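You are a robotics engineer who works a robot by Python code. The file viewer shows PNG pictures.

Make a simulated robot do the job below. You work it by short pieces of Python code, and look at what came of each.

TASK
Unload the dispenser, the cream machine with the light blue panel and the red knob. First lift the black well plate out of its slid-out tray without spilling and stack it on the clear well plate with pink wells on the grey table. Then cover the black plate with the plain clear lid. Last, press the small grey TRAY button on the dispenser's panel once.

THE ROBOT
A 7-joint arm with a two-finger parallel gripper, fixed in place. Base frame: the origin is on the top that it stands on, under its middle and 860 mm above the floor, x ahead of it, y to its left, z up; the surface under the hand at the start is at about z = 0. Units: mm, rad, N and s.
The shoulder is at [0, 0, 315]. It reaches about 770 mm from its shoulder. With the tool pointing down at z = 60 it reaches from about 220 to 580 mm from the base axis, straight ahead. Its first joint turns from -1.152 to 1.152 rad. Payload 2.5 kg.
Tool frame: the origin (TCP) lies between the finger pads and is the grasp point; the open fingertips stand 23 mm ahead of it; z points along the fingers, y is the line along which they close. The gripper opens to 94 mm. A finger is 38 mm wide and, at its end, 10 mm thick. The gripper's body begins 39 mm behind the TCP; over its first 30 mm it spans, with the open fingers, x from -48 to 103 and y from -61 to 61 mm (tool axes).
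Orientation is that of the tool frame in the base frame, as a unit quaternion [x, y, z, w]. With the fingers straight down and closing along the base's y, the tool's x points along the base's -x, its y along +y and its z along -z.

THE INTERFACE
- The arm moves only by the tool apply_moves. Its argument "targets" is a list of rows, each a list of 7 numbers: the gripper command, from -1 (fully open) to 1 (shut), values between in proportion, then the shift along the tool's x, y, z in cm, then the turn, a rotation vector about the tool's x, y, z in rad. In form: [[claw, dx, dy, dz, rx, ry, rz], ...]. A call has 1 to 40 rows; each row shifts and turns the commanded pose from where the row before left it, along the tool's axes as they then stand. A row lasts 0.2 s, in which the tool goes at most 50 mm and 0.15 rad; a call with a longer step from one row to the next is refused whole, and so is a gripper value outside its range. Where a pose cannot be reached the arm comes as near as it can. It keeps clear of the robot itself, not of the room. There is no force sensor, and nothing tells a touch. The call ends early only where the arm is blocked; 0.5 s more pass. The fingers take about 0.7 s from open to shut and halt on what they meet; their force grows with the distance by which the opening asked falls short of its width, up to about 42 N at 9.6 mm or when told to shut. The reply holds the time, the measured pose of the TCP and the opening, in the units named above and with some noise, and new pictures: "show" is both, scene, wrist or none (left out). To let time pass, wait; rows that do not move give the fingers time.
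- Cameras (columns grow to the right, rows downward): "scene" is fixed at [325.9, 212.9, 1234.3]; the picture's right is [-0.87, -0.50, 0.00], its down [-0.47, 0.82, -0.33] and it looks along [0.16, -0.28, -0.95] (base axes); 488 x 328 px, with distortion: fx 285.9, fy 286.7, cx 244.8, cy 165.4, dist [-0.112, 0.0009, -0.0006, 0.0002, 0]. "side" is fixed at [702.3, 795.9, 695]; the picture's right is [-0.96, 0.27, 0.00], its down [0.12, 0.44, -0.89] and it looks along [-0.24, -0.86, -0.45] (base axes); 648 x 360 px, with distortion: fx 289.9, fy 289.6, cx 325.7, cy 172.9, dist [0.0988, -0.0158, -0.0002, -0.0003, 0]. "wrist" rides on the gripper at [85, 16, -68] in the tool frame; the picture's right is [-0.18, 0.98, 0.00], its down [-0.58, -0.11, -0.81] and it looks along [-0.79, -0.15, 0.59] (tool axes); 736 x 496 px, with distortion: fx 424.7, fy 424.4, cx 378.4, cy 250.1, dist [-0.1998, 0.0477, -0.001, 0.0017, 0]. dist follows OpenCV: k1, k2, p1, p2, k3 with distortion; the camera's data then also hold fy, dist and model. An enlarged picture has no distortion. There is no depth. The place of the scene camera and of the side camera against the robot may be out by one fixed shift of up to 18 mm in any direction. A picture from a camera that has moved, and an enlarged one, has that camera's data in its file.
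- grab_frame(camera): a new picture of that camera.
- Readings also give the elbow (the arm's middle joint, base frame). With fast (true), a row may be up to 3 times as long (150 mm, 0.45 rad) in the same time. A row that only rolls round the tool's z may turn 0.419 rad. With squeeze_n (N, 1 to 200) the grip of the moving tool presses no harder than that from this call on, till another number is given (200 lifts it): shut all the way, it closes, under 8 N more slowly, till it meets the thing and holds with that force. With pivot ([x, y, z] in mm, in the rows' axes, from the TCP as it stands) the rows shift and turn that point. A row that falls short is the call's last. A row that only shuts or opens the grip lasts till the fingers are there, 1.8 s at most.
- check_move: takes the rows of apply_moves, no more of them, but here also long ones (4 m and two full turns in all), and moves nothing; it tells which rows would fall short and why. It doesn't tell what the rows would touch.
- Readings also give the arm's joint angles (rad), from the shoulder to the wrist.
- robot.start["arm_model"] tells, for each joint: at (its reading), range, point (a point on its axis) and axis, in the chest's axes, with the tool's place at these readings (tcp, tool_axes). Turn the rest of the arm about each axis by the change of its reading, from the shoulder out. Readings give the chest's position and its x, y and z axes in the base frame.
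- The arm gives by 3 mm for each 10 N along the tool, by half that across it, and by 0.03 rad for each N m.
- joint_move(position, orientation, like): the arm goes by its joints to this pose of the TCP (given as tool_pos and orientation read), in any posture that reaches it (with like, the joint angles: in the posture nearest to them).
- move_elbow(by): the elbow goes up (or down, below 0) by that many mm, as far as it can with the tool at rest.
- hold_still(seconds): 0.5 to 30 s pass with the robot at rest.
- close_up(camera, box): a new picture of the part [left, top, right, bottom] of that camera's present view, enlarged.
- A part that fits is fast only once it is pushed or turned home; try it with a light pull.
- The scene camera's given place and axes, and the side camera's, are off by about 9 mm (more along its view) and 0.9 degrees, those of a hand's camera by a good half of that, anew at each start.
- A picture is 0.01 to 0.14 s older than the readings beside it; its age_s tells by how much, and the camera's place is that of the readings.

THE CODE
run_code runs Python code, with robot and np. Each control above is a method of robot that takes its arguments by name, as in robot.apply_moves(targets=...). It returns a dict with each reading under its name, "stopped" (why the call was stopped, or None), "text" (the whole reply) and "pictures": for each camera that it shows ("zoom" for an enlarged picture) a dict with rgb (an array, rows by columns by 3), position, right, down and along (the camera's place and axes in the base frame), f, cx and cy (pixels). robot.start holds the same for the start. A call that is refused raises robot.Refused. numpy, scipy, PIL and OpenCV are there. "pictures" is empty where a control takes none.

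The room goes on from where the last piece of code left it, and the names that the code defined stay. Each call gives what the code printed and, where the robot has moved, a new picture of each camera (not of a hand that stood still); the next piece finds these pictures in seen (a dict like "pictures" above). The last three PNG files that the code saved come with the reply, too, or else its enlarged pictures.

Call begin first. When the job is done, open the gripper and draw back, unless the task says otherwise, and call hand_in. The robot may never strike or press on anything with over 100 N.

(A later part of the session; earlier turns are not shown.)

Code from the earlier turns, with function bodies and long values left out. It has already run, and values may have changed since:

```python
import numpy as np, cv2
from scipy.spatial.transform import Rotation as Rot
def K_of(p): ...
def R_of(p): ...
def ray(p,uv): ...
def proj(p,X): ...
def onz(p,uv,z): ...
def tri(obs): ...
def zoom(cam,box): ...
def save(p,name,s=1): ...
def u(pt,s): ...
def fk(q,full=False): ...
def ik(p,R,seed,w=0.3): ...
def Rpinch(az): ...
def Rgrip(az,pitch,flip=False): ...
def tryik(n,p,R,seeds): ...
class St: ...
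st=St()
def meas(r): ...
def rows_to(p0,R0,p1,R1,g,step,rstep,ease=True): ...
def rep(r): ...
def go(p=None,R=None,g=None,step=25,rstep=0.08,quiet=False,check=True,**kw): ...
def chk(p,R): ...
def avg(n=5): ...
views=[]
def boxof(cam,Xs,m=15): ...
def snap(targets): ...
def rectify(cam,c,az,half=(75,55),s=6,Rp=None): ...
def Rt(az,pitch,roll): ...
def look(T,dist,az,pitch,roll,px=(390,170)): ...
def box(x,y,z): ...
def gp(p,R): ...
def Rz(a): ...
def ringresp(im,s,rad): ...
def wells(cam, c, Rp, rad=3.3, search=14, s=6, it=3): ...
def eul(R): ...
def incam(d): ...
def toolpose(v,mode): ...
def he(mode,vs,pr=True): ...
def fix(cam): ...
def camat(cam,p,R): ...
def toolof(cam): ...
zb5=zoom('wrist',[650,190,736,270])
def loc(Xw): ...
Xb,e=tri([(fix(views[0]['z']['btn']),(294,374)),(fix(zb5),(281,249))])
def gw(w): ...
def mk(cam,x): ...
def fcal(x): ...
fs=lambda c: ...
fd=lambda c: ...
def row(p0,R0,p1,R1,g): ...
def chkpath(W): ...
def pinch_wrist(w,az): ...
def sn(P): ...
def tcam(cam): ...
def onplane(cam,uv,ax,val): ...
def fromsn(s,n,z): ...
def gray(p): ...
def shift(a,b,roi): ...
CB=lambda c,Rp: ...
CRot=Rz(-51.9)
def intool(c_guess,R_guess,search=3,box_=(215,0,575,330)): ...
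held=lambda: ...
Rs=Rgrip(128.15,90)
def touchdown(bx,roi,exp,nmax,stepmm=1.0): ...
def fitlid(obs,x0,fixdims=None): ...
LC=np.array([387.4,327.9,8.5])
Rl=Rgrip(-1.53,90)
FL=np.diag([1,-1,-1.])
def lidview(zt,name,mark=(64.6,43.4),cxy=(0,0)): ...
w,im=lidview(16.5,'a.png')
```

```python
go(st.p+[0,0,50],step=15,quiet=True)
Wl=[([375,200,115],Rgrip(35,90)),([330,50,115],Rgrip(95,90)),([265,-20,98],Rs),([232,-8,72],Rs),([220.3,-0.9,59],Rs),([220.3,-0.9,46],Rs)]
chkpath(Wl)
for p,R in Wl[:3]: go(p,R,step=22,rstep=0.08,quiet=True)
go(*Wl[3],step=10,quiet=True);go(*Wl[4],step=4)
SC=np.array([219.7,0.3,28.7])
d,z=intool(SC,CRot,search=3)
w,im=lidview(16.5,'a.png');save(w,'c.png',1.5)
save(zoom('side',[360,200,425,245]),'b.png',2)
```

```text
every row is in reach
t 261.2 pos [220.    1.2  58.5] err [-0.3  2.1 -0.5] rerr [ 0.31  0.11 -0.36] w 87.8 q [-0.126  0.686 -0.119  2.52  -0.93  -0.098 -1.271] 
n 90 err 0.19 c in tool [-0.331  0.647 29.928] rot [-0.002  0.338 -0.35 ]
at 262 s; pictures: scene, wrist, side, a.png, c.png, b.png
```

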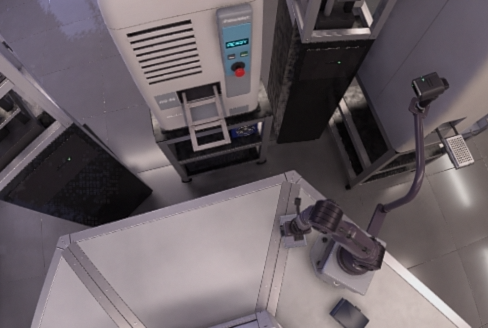

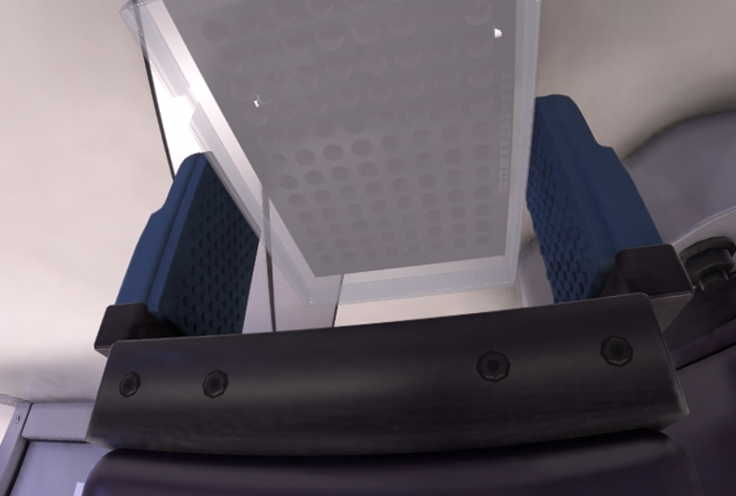

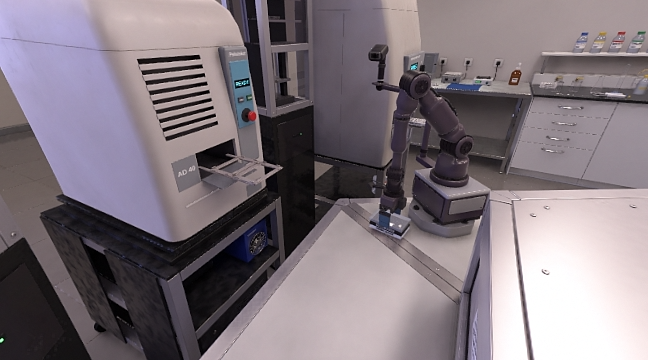

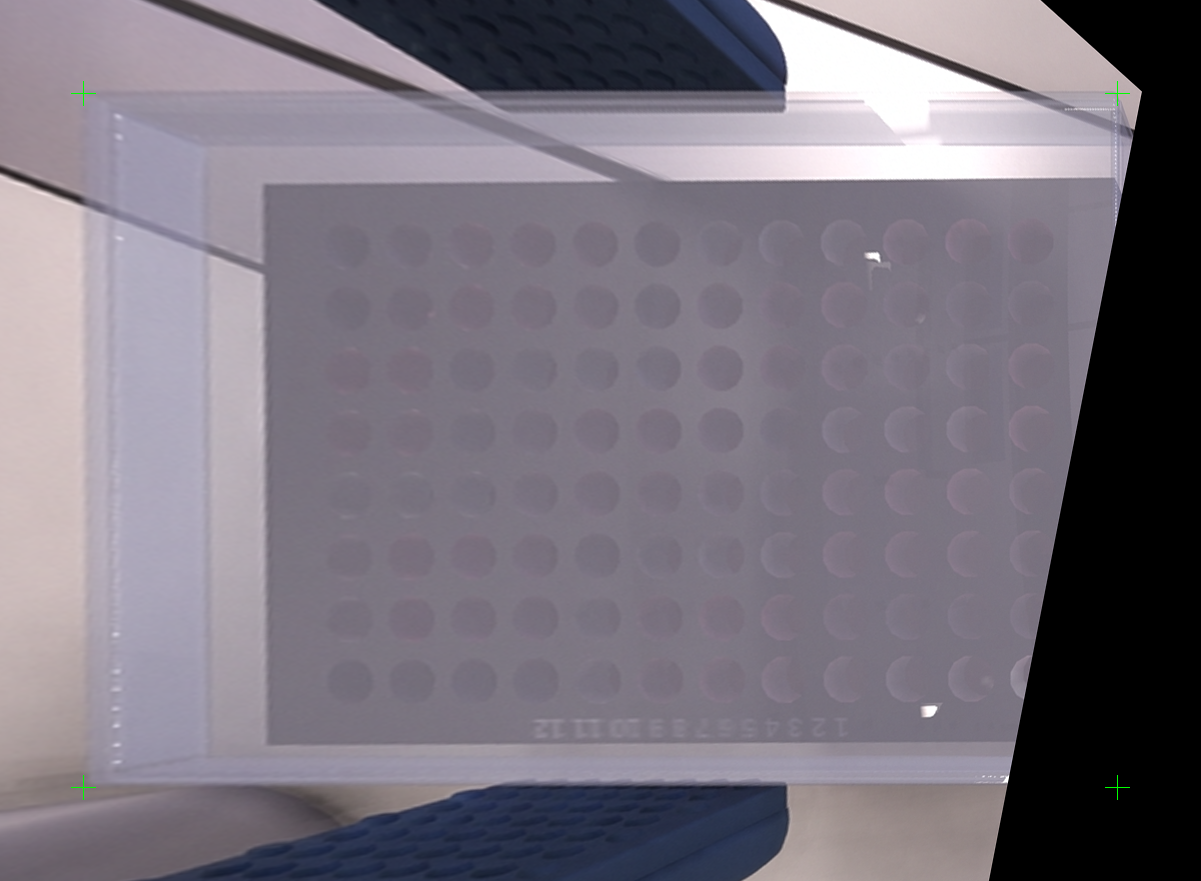

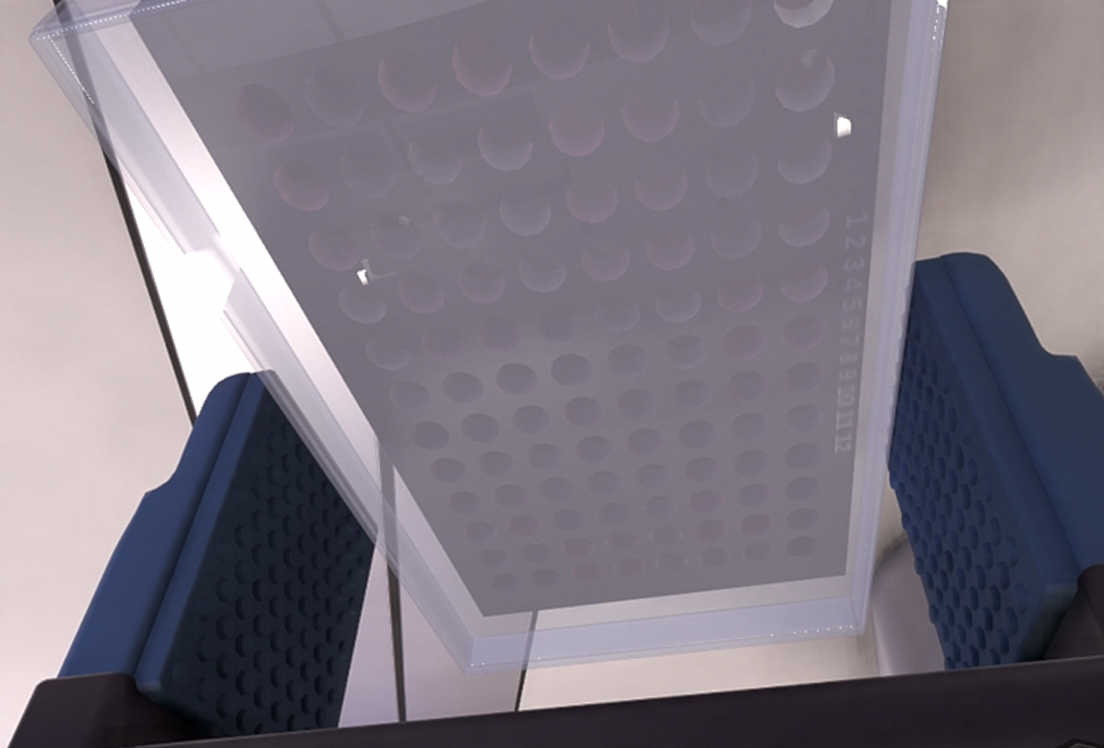

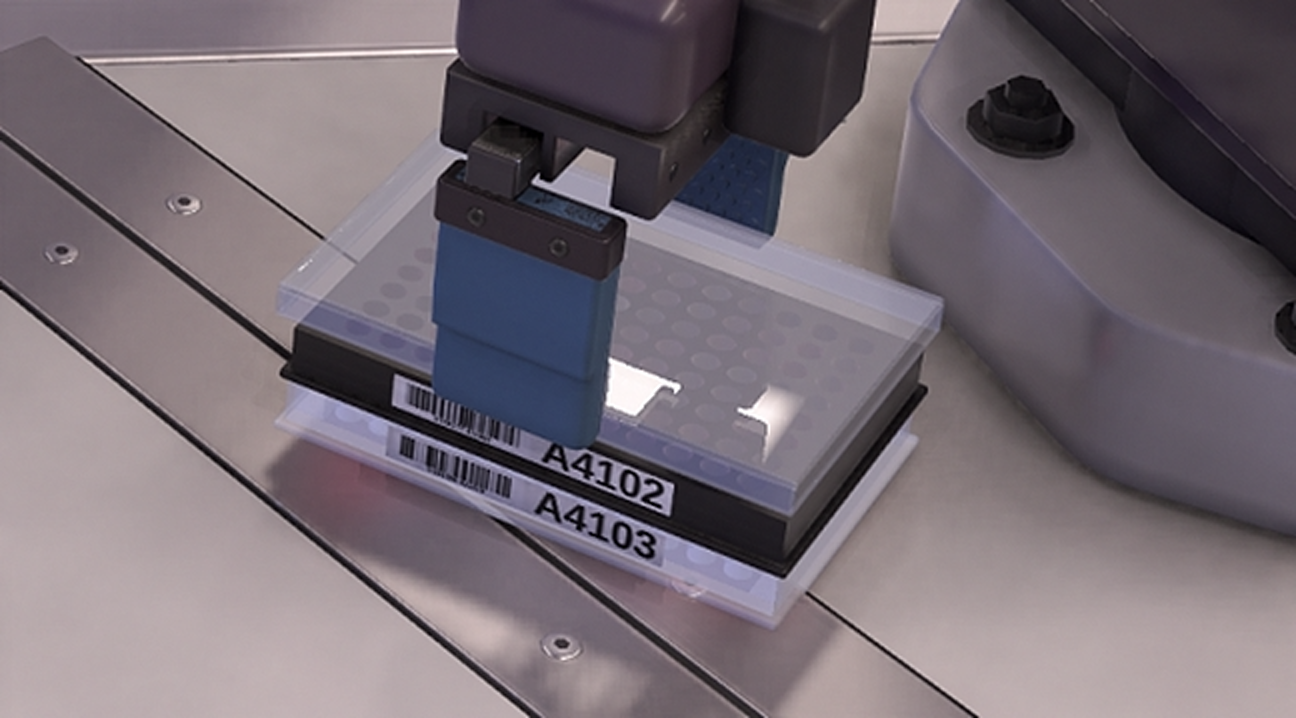

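```python
LT=np.array([0.05,-0.3])
def again(d,dz): 
    robot.hold_still(seconds=.5)
    z=zoom('wrist',[215,0,575,330]);e=wells(tcam(z),d['c']-[0,0,dz],d['R'],search=2)
    print(round(st.p[2],1),'n',len(e['idx']),'err',round(e['err'],2),'c',e['c'],'rot',np.degrees(Rot.from_matrix(e['R']@FL).as_rotvec()));return e
go(st.p+st.R@[-0.38,0.95,2.5],st.R@Rz(-0.3),step=2,quiet=True);d=again(d,2.5)
for i in range(3):
    e=d['c'][:2]-LT
    dz=[1.5,2,2][i]
    go(st.p+st.R@[e[0]*0.7,e[1]*0.7,dz],step=1.5,quiet=True);d=again(d,dz)
    if np.abs(d['c'][:2]-LT).max()>0.9: break
w,im=lidview(16.5,'a.png');save(zoom('side',[360,200,425,245]),'b.png',2)
```

```text
56.5 n 88 err 0.19 c [-0.119 -0.214 27.773] rot [0.006 0.305 0.154]
55.0 n 84 err 0.18 c [-0.155 -0.207 26.731] rot [0.038 0.326 0.178]
53.0 n 90 err 0.19 c [-0.012 -1.125 24.568] rot [0.    0.314 0.162]
51.0 n 86 err 0.19 c [-0.13  -0.384 22.736] rot [-0.003  0.311  0.142]
at 268 s; pictures: scene, wrist, side, a.png, b.png
```

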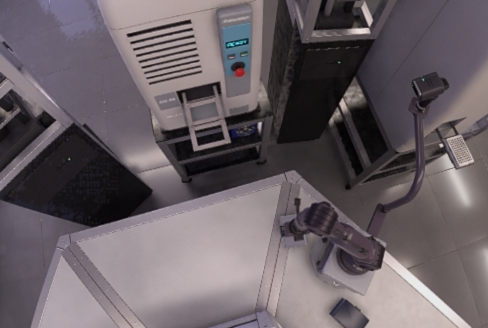

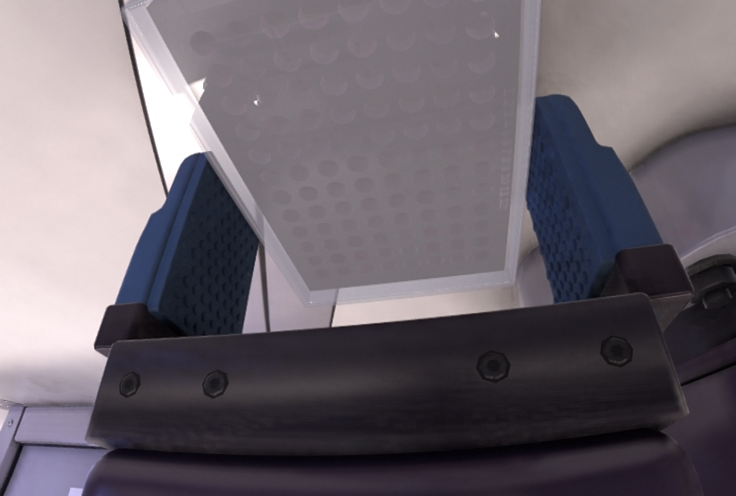

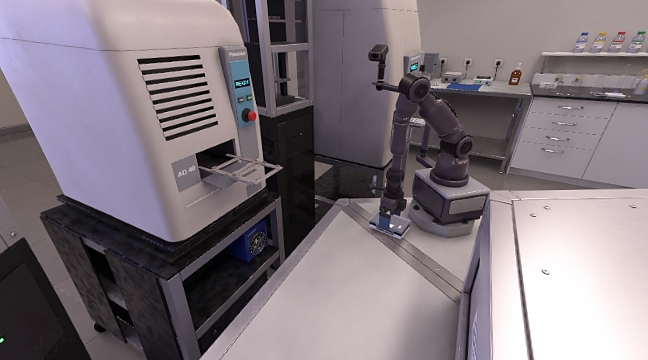

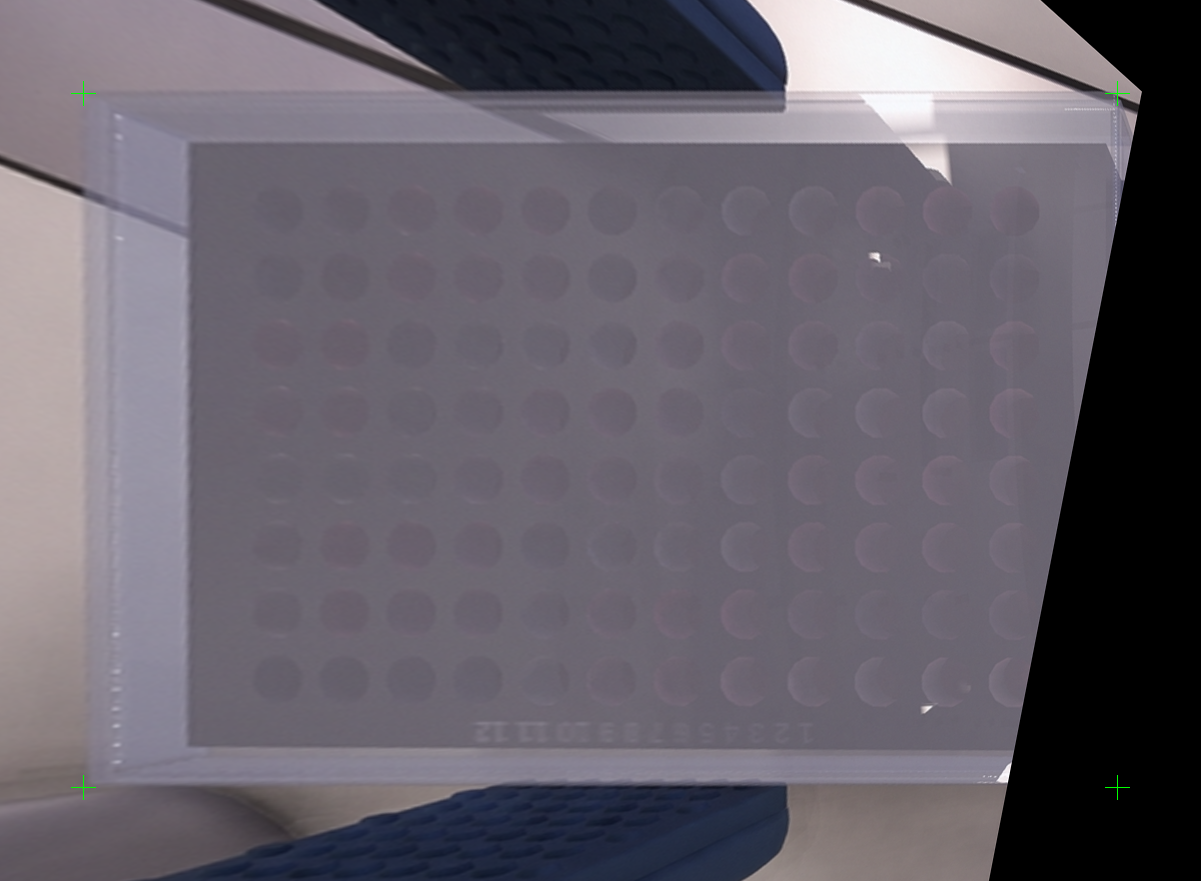

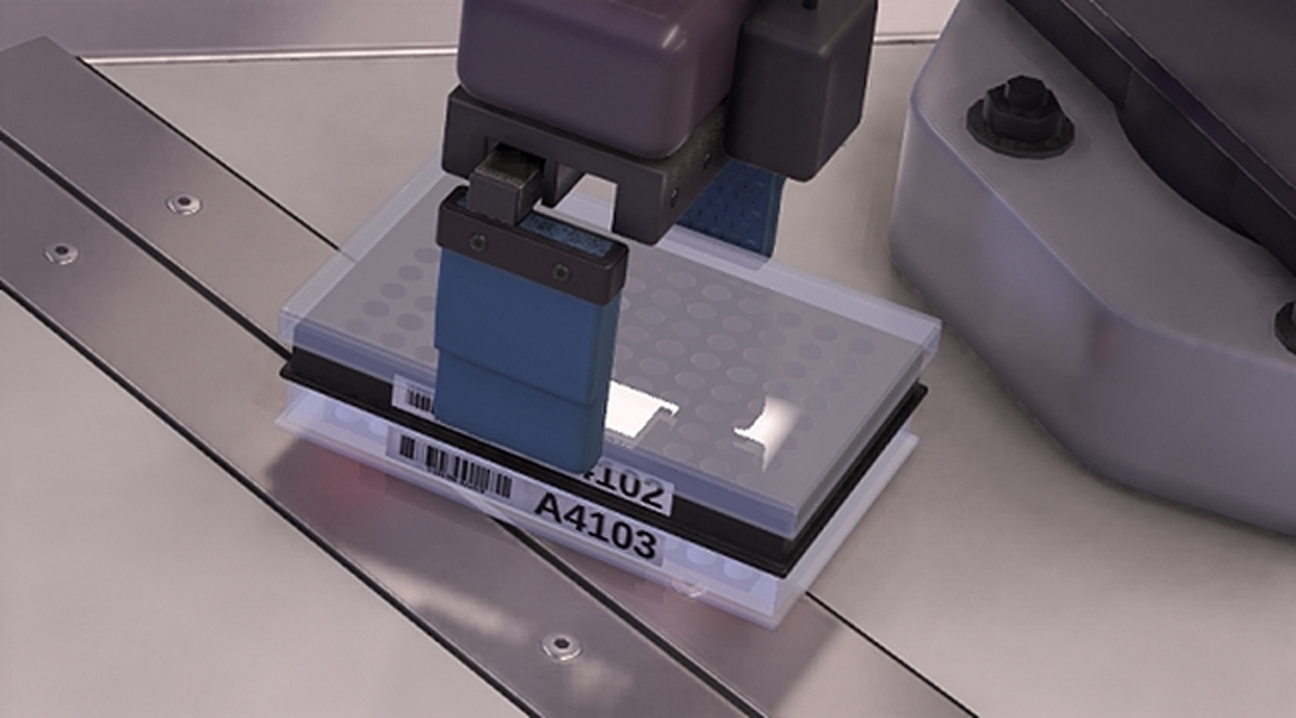

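```python
z0=d['c'][2];p0=st.p[2]
for dz in [2,1.5,1,1,1,1,1]:
    go(st.p+st.R@[0,0,dz],step=1.5,quiet=True);d=again(d,min(dz,max(0,d['c'][2]-17.7)))
    lost=(p0-st.p[2])-(z0-d['c'][2]);print('  lost',round(lost,2))
    if lost>1.9: break
w,im=lidview(16.5,'a.png');save(zoom('side',[360,200,425,245]),'b.png',2)
```

```text
49.0 n 87 err 0.21 c [-0.224  0.498 21.008] rot [-0.005  0.315  0.142]
  lost 0.27
47.5 n 90 err 0.17 c [-0.283  0.498 18.954] rot [0.034 0.29  0.166]
  lost -0.28
46.5 n 90 err 0.18 c [-0.312  0.495 18.251] rot [0.123 0.153 0.106]
  lost 0.02
45.5 n 92 err 0.04 c [-0.325  0.483 18.123] rot [0.202 0.032 0.136]
  lost 0.89
44.5 n 95 err 0.04 c [-0.299  0.495 18.098] rot [0.21  0.043 0.143]
  lost 1.86
43.5 n 95 err 0.04 c [-0.31   0.496 18.029] rot [0.16  0.098 0.143]
  lost 2.79
at 274 s; pictures: scene, wrist, side, a.png, b.png
```

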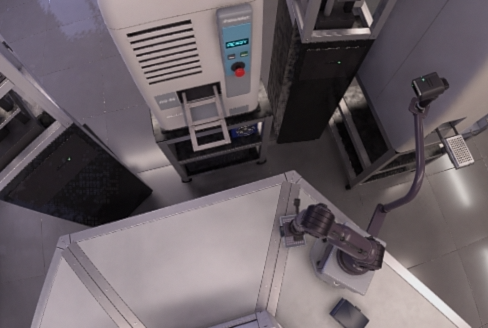

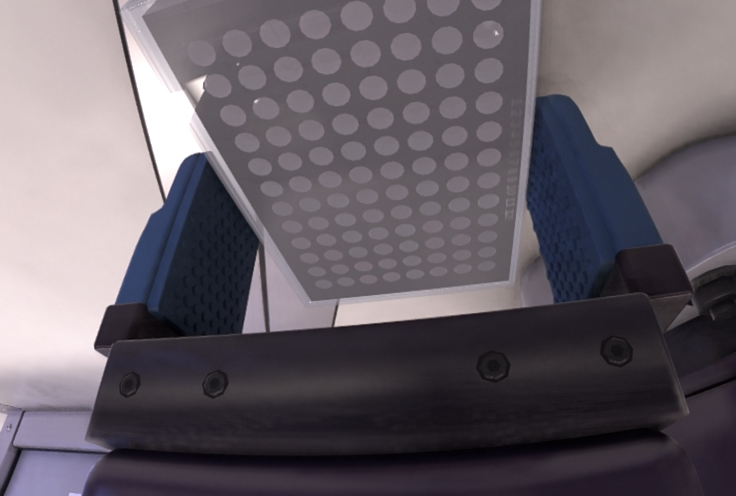

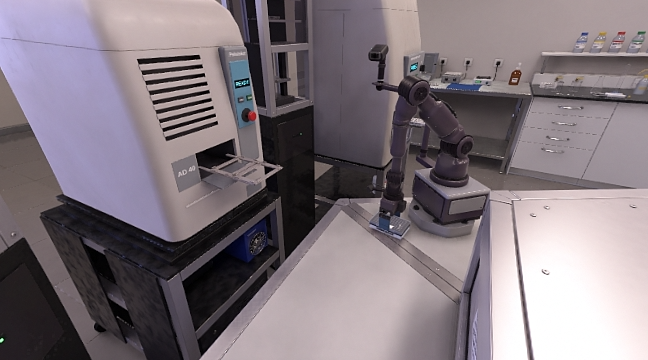

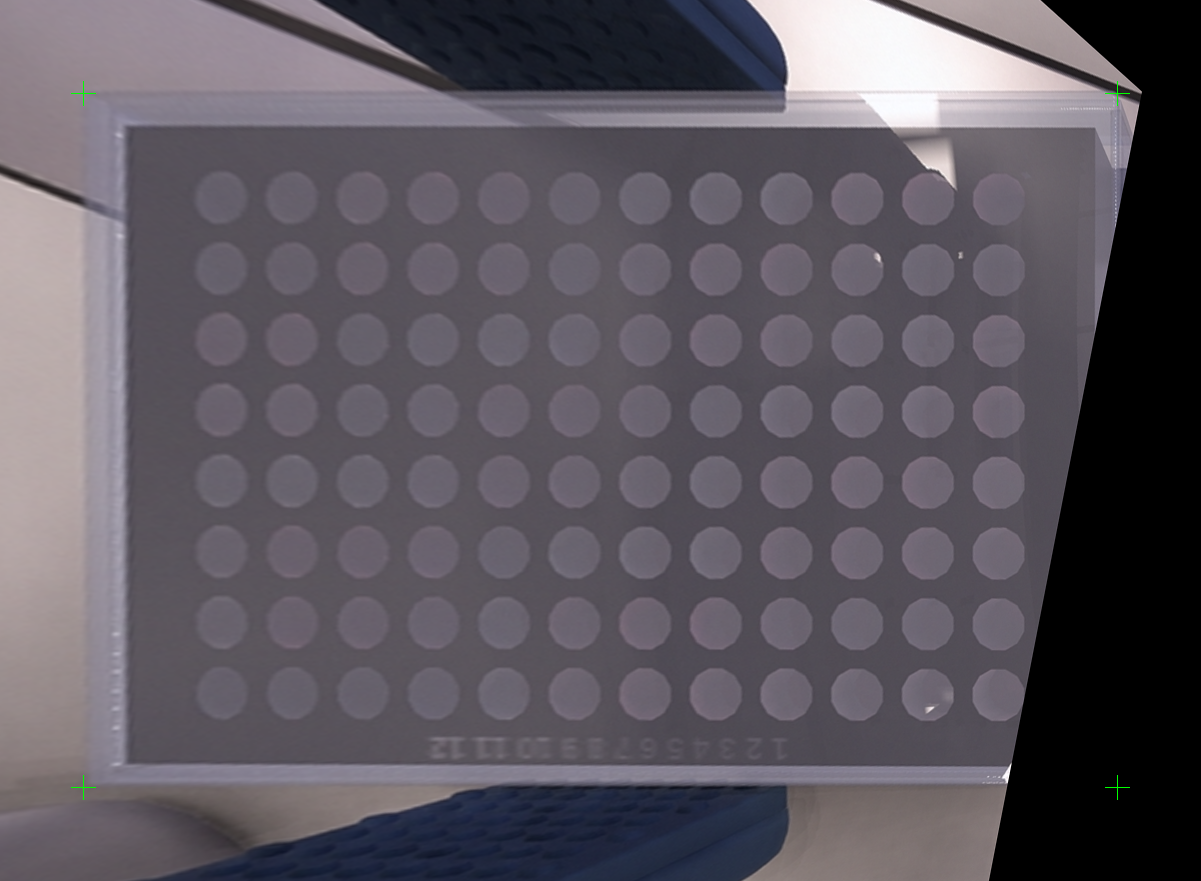

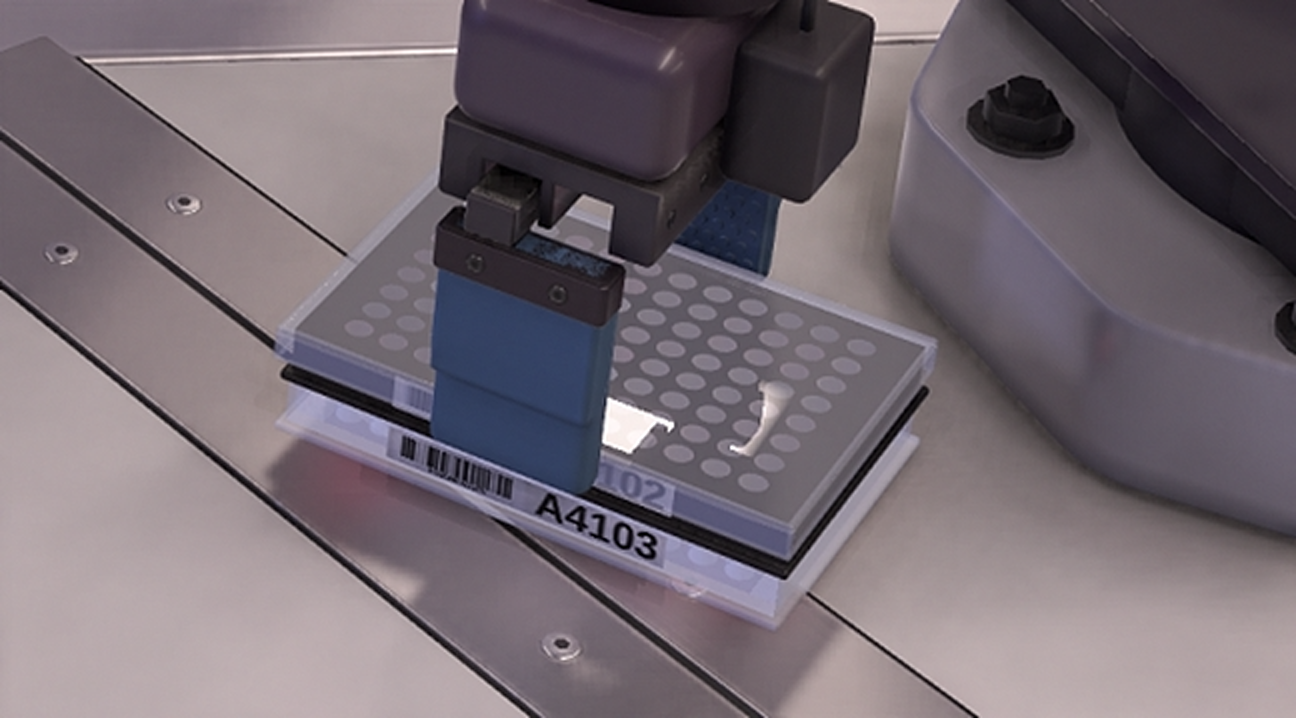

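```python
go(st.p+[0,0,2.3],step=1.5,quiet=True)
go(g=1,squeeze_n=4,quiet=True)
go(g=-1);robot.hold_still(seconds=.5)
d=again(d,0)
go(st.p+[0,0,18],step=4,quiet=True)
go([245,-36,95],Rgrip(128,90),step=12,squeeze_n=200)
v=snap({'black':CB(SC,CRot)});save(v['z']['black'],'a.png',1.5)
go([330,-40,170],Rgrip(100,90),step=25,quiet=True)
save(zoom('side',[360,200,425,245]),'b.png',2);s1=zoom('scene',[255,205,330,260]);save(s1,'c.png',2)
```

```text
t 275.9 pos [219.2   1.2  46.4] err [-0.283  1.867  0.6  ] rerr [-0.   -0.   -0.04] w 94.2 q [-0.199  0.749 -0.185  2.505 -0.894 -0.162 -1.292] 
45.8 n 94 err 0.04 c [-0.279  0.41  17.458] rot [0.105 0.137 0.11 ]
t 281.1 pos [244.5 -33.1  94.6] err [-0.5  2.9 -0.4] rerr [-0.05 -0.1  -0.1 ] w 94.2 q [ 0.478  0.565  0.353  2.463 -0.922  0.234 -1.499]
at 284 s; pictures: scene, wrist, side, a.png, b.png, c.png
```

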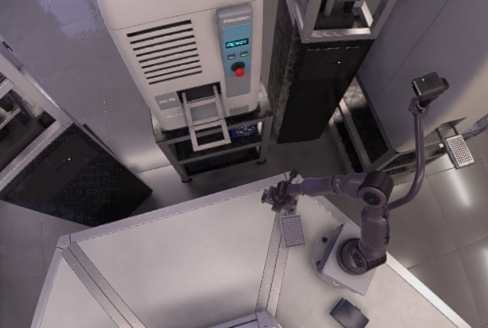

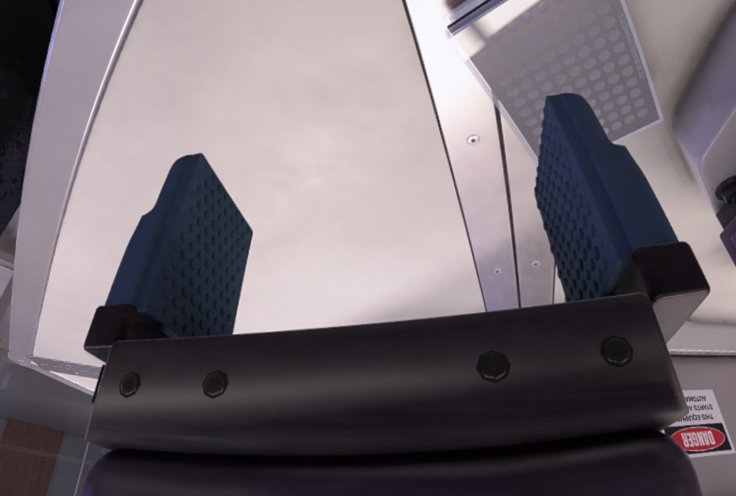

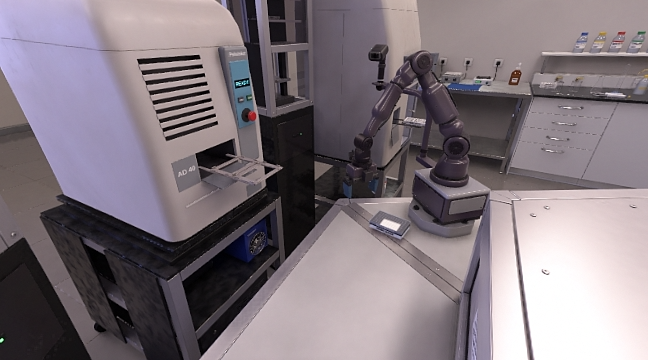

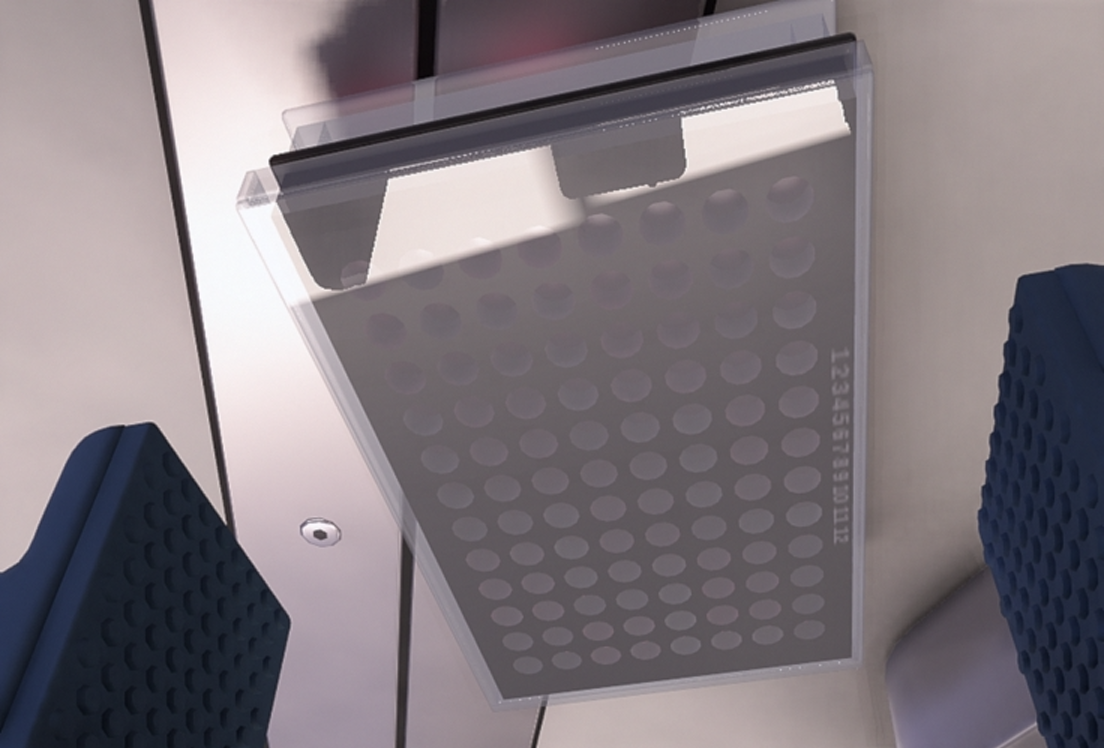

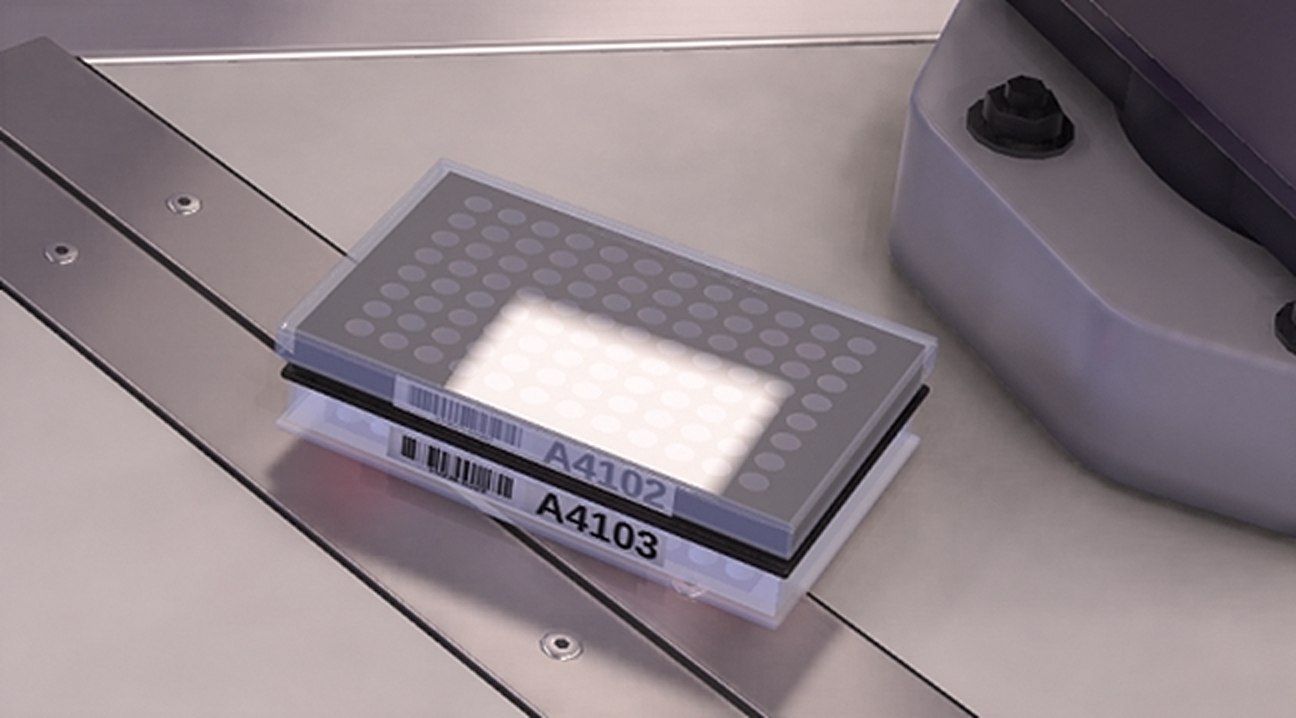

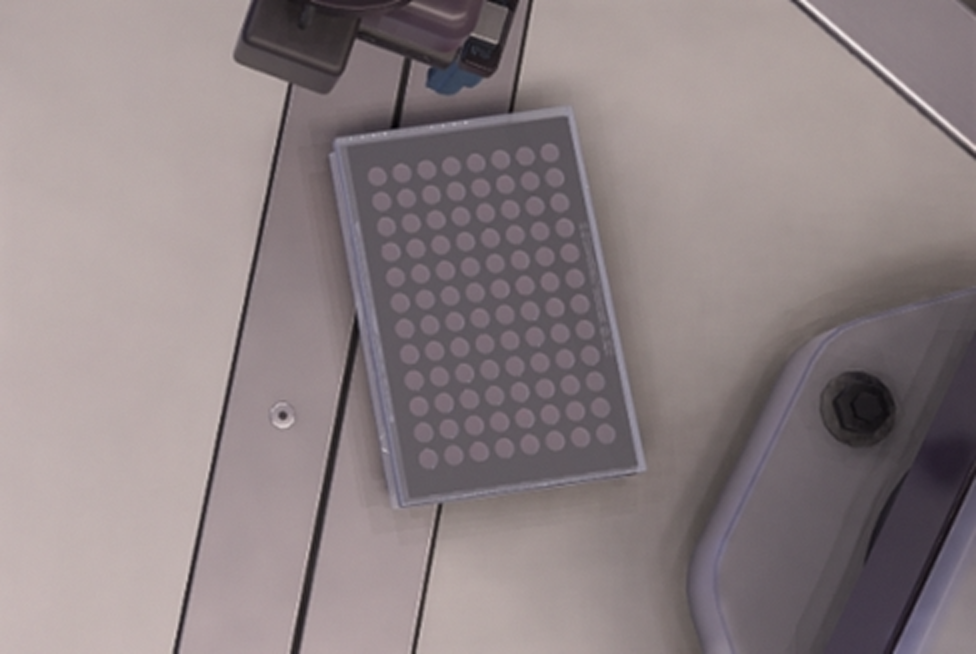

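```python
go([380,-90,330],Rgrip(10,90),step=35,rstep=0.12,quiet=True)
go([470,-170,400],Rgrip(-20,50),step=30,rstep=0.1)
p,R=look(Xb,260,-30,45,0,px=(390,200));G=gp(p,R);print(p,G[:,2].min(),(G[:,:2]@[.707,-.707]).max())
p2,R2=look(Xb,200,-35,10,0,px=(390,170));G=gp(p2,R2);print(p2,G[:,2].min(),(G[:,:2]@[.707,-.707]).max())
chkpath([(p,R),(p2,R2)])
```

```text
t 291.0 pos [ 469.3 -169.5  401.3] err [-0.7  0.5  1.3] rerr [ 0.11  0.2  -0.07] w 94.2 q [ 0.574  0.241  0.271  1.656 -0.138  0.564  0.108] 
[ 571.897 -249.049  439.369] 394.1146657132087 624.6181031923699
[ 628.069 -282.279  399.265] 299.6180882292656 679.5852543023195
every row is in reach
at 291 s; pictures: scene, wrist, side
```

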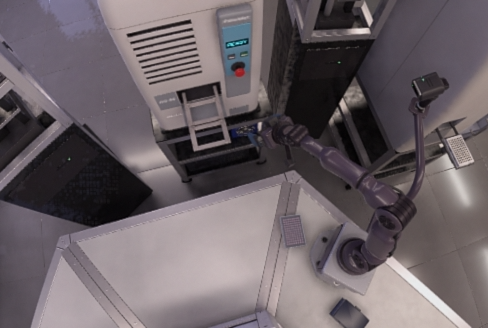

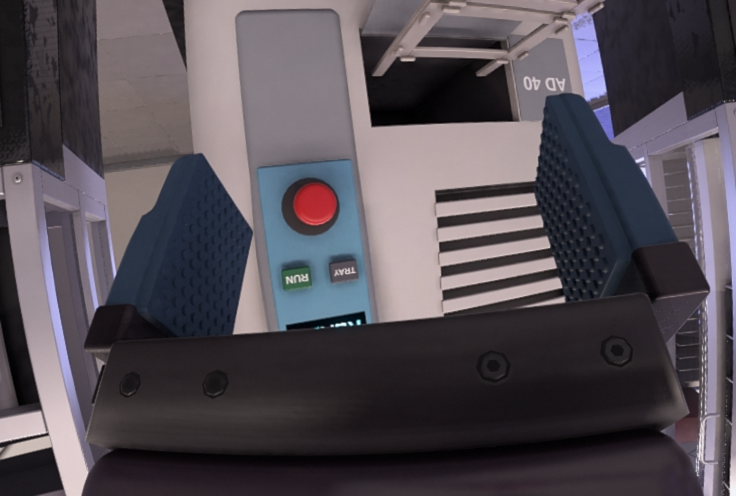

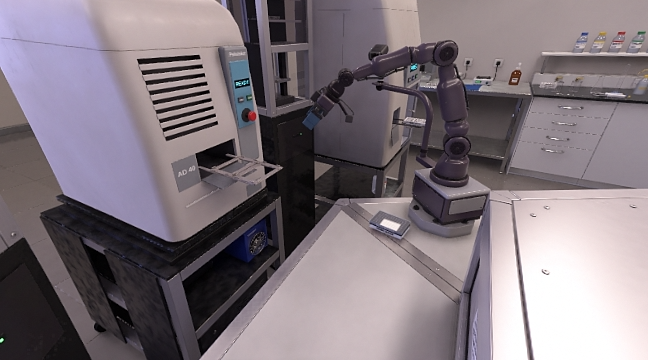

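```python
BT=np.array([[705,-325,450],[660,-372,450],[655,-325,350],[690,-360,350],[712,-320,420.]])
go(p,R);v=snap({'btn':BT});bv=[v];save(v['z']['btn'],'a.png',1.5)
go(p2-R2[:,2]*20+[0,0,15],R2);v=snap({'btn':BT});bv.append(v);save(v['z']['btn'],'b.png',1.5)
```

```text
t 293.5 pos [ 570.2 -249.9  440.6] err [-1.697 -0.851  1.231] rerr [ 0.14  0.01 -0.31] w 94.2 q [ 0.454  0.648  0.138  0.941 -0.267  0.791  0.265] 
t 296.7 pos [ 609.5 -271.5  418.2] err [-2.435 -0.518  0.463] rerr [-0.07  0.06 -0.01] w 94.2 q [-0.122  0.85  -0.871  1.239 -0.344 -0.124  0.953]
at 297 s; pictures: scene, wrist, side, a.png, b.png
```

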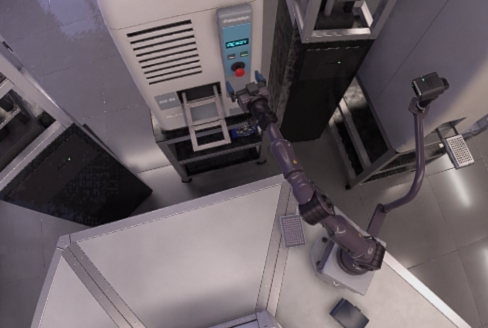

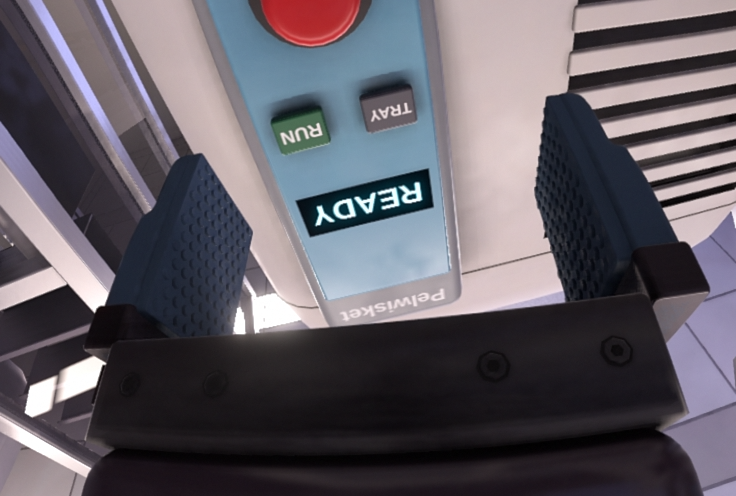

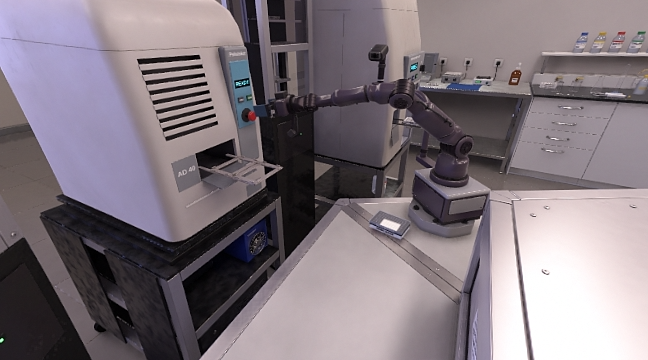

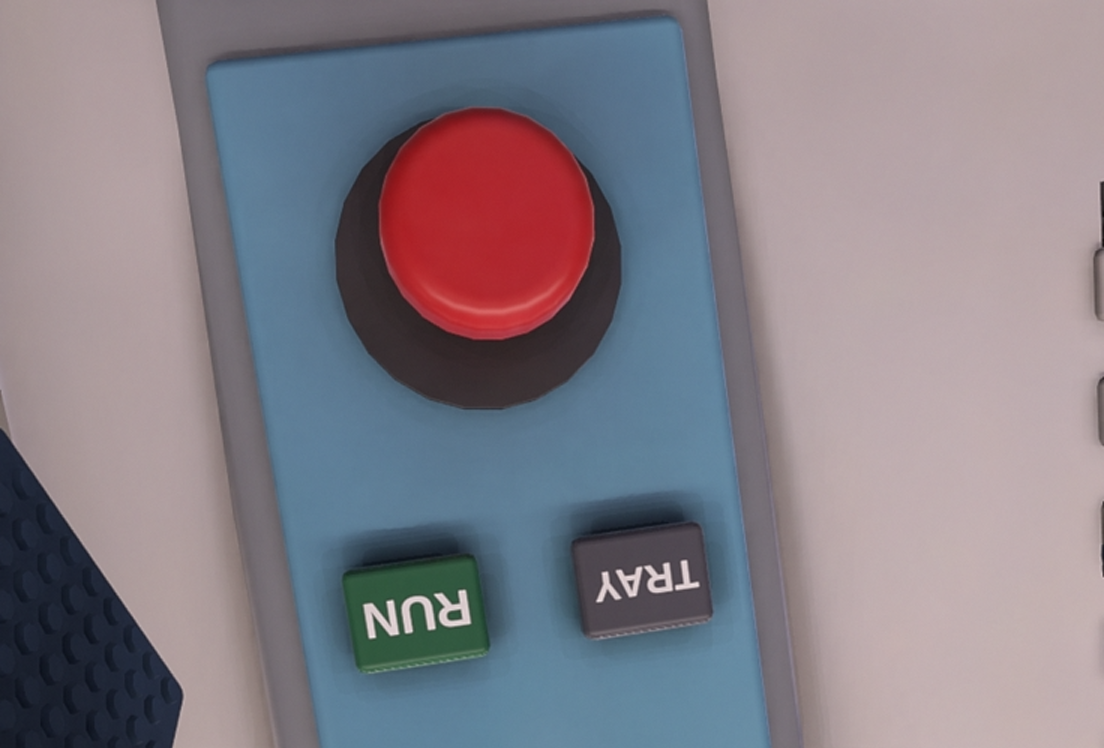

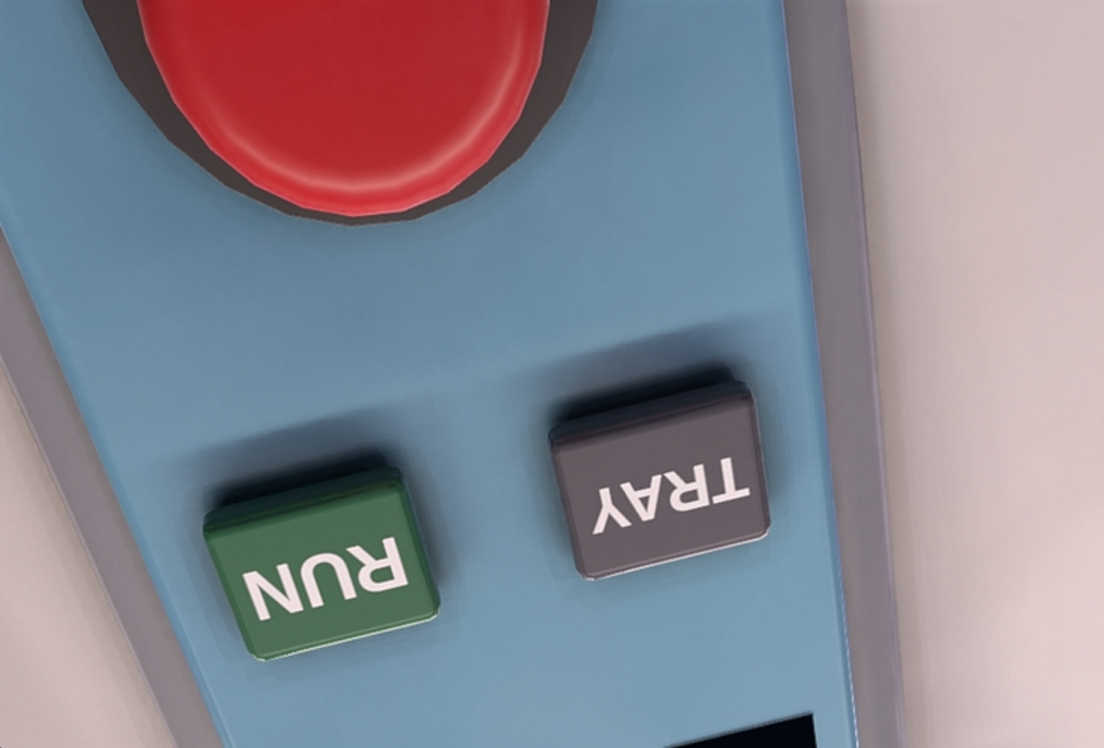

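```python
b0=camat(views[0]['z']['btn'],*toolpose(views[0],'all'));b5=camat(zb5,*toolpose(views[5],'all'))
b1=camat(bv[0]['z']['btn'],*toolpose(bv[0],'all'));b2=camat(bv[1]['z']['btn'],*toolpose(bv[1],'all'))
ND=np.array([.7071,-.7071,0]);RD=np.array([-.7071,-.7071,0])
def pn(P): P=np.array(P);return np.array([P@RD,P[2],P@ND])
Tl,e=tri([(b0,(347,385)),(b5,(297,200)),(b1,u((699,586),1.5)),(b2,u((749,491),1.5))]);print('T',Tl,e,pn(Tl))
Yl,e=tri([(b0,(233,387)),(b5,(303,299)),(b1,u((596,601),1.5)),(b2,u((594,534),1.5))]);print('Y',Yl,e,pn(Yl))
Xb2,e=tri([(b0,(294,374)),(b5,(281,249)),(b1,u((646,580),1.5)),(b2,u((667,496),1.5))]);print('c',Xb2,e,pn(Xb2))
Xr,e=tri([(b1,u((418,614),1.5)),(b2,u((326,578),1.5))]);print('run',Xr,e,pn(Xr))
def onpanel(cam,uv,dd):
    o,v=ray(cam,uv);return o+v*(dd-o@ND)/(v@ND)
dd=pn(Xb2)[2]
print('face',[pn(onpanel(b1,u(p,1.5),dd)) for p in [(571,540),(701,521),(712,618),(585,636)]])
print('knob',pn(tri([(b1,u((486,215),1.5)),(b0,(313,30))])[0]))
print('side',pn(onpanel(b2,u((640,392),1.5),dd+6)),pn(onpanel(b2,u((645,418),1.5),dd)))
for az,pt in [(-26,-9),(-30,-7),(-33,-5),(-36,-3)]:
    R=Rgrip(az,pt);tip=np.array([19,-9,23.])
    for dep in (0,8):
        p=Xb2+ND*dep-R@tip;w=p-171*R[:,2];print(az,pt,dep,p,np.linalg.norm(w-[0,0,315]))
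```

```text
T [ 703.863 -325.156  437.342] [0.4, 0.7, 0.6, 0.7] [-267.783  437.342  727.619]
Y [ 689.477 -339.379  437.878] [0.6, 0.7, 0.8, 0.6] [-247.555  437.878  727.504]
c [ 696.963 -332.7    435.283] [0.8, 0.6, 1.0, 0.4] [-257.57   435.283  728.074]
run [ 665.987 -363.653  434.783] [0.5, 0.5] [-213.78   434.783  728.058]
face [array([-245.047,  425.189,  728.074]), array([-270.506,  425.025,  728.074]), array([-270.256,  443.768,  728.074]), array([-245.152,  443.632,  728.074])]
knob [-234.652  373.227  691.969]
side [-256.928  423.7    734.074] [-256.473  424.548  728.074]
-26 -9 0 [ 677.819 -313.349  450.451] 588.0305407274002
-26 -9 8 [ 683.476 -319.006  450.451] 595.4011529093259
-30 -7 0 [ 679.687 -312.334  451.339] 590.6380561612477
-30 -7 8 [ 685.344 -317.99   451.339] 597.927748185553
-33 -5 0 [ 681.26  -311.771  452.206] 593.9548085751445
-33 -5 8 [ 686.917 -317.428  452.206] 601.1780622773524
-36 -3 0 [ 682.867 -311.334  453.053] 598.2354458211666
-36 -3 8 [ 688.523 -316.99   453.053] 605.3916460737996
at 297 s; pictures: none, as the robot has not moved
```

```python
Rb=Rgrip(-28,-7);tip=np.array([19,-9,23.]);aim=Xb2+RD*2+[0,0,-2]
PB=lambda dep: aim+ND*dep-Rb@tip
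chkpath([(PB(-70),Rb),(PB(-30),Rb),(PB(-10),Rb),(PB(0),Rb),(PB(5),Rb),(PB(9),Rb)])
go(st.p-st.R[:,2]*15,g=1,squeeze_n=20,quiet=True)
go(PB(-70),Rb,step=15,rstep=0.06)
go(PB(-30),step=10)
go(PB(-10),step=5)
robot.hold_still(seconds=.5)
w=zoom('wrist',[260,20,500,220]);save(w,'a.png',1.5)
pt_,R_=toolof(w);print(pn(pt_+R_@tip),pn(aim))
sd0=zoom('side',[220,70,290,130]);save(sd0,'b.png',1.5);sc0=zoom('scene',[205,25,275,95]);save(sc0,'c.png',1.5)
```

```text
every row is in reach
t 301.0 pos [ 626.8 -265.6  450.6] err [-1.276 -0.734  1.261] rerr [ 0.18  0.02 -0.28] w 17.8 q [-0.206  1.068 -1.21   1.211 -0.038 -0.452  1.012] 
t 303.0 pos [ 653.9 -293.5  450.2] err [-2.46  -0.35   0.861] rerr [ 0.07 -0.03 -0.03] w 0.2 q [-0.035  1.134 -1.14   0.944 -0.061 -0.354  1.044] 
t 305.1 pos [ 669.1 -308.1  450.5] err [-1.402 -0.808  1.161] rerr [ 0.07 -0.03 -0.03] w 0.2 q [ 0.077  1.182 -1.094  0.749 -0.084 -0.269  1.065] 
[-252.882  433.063  717.181] [-255.57   433.283  728.074]
at 306 s; pictures: scene, wrist, side, a.png, b.png, c.png
```

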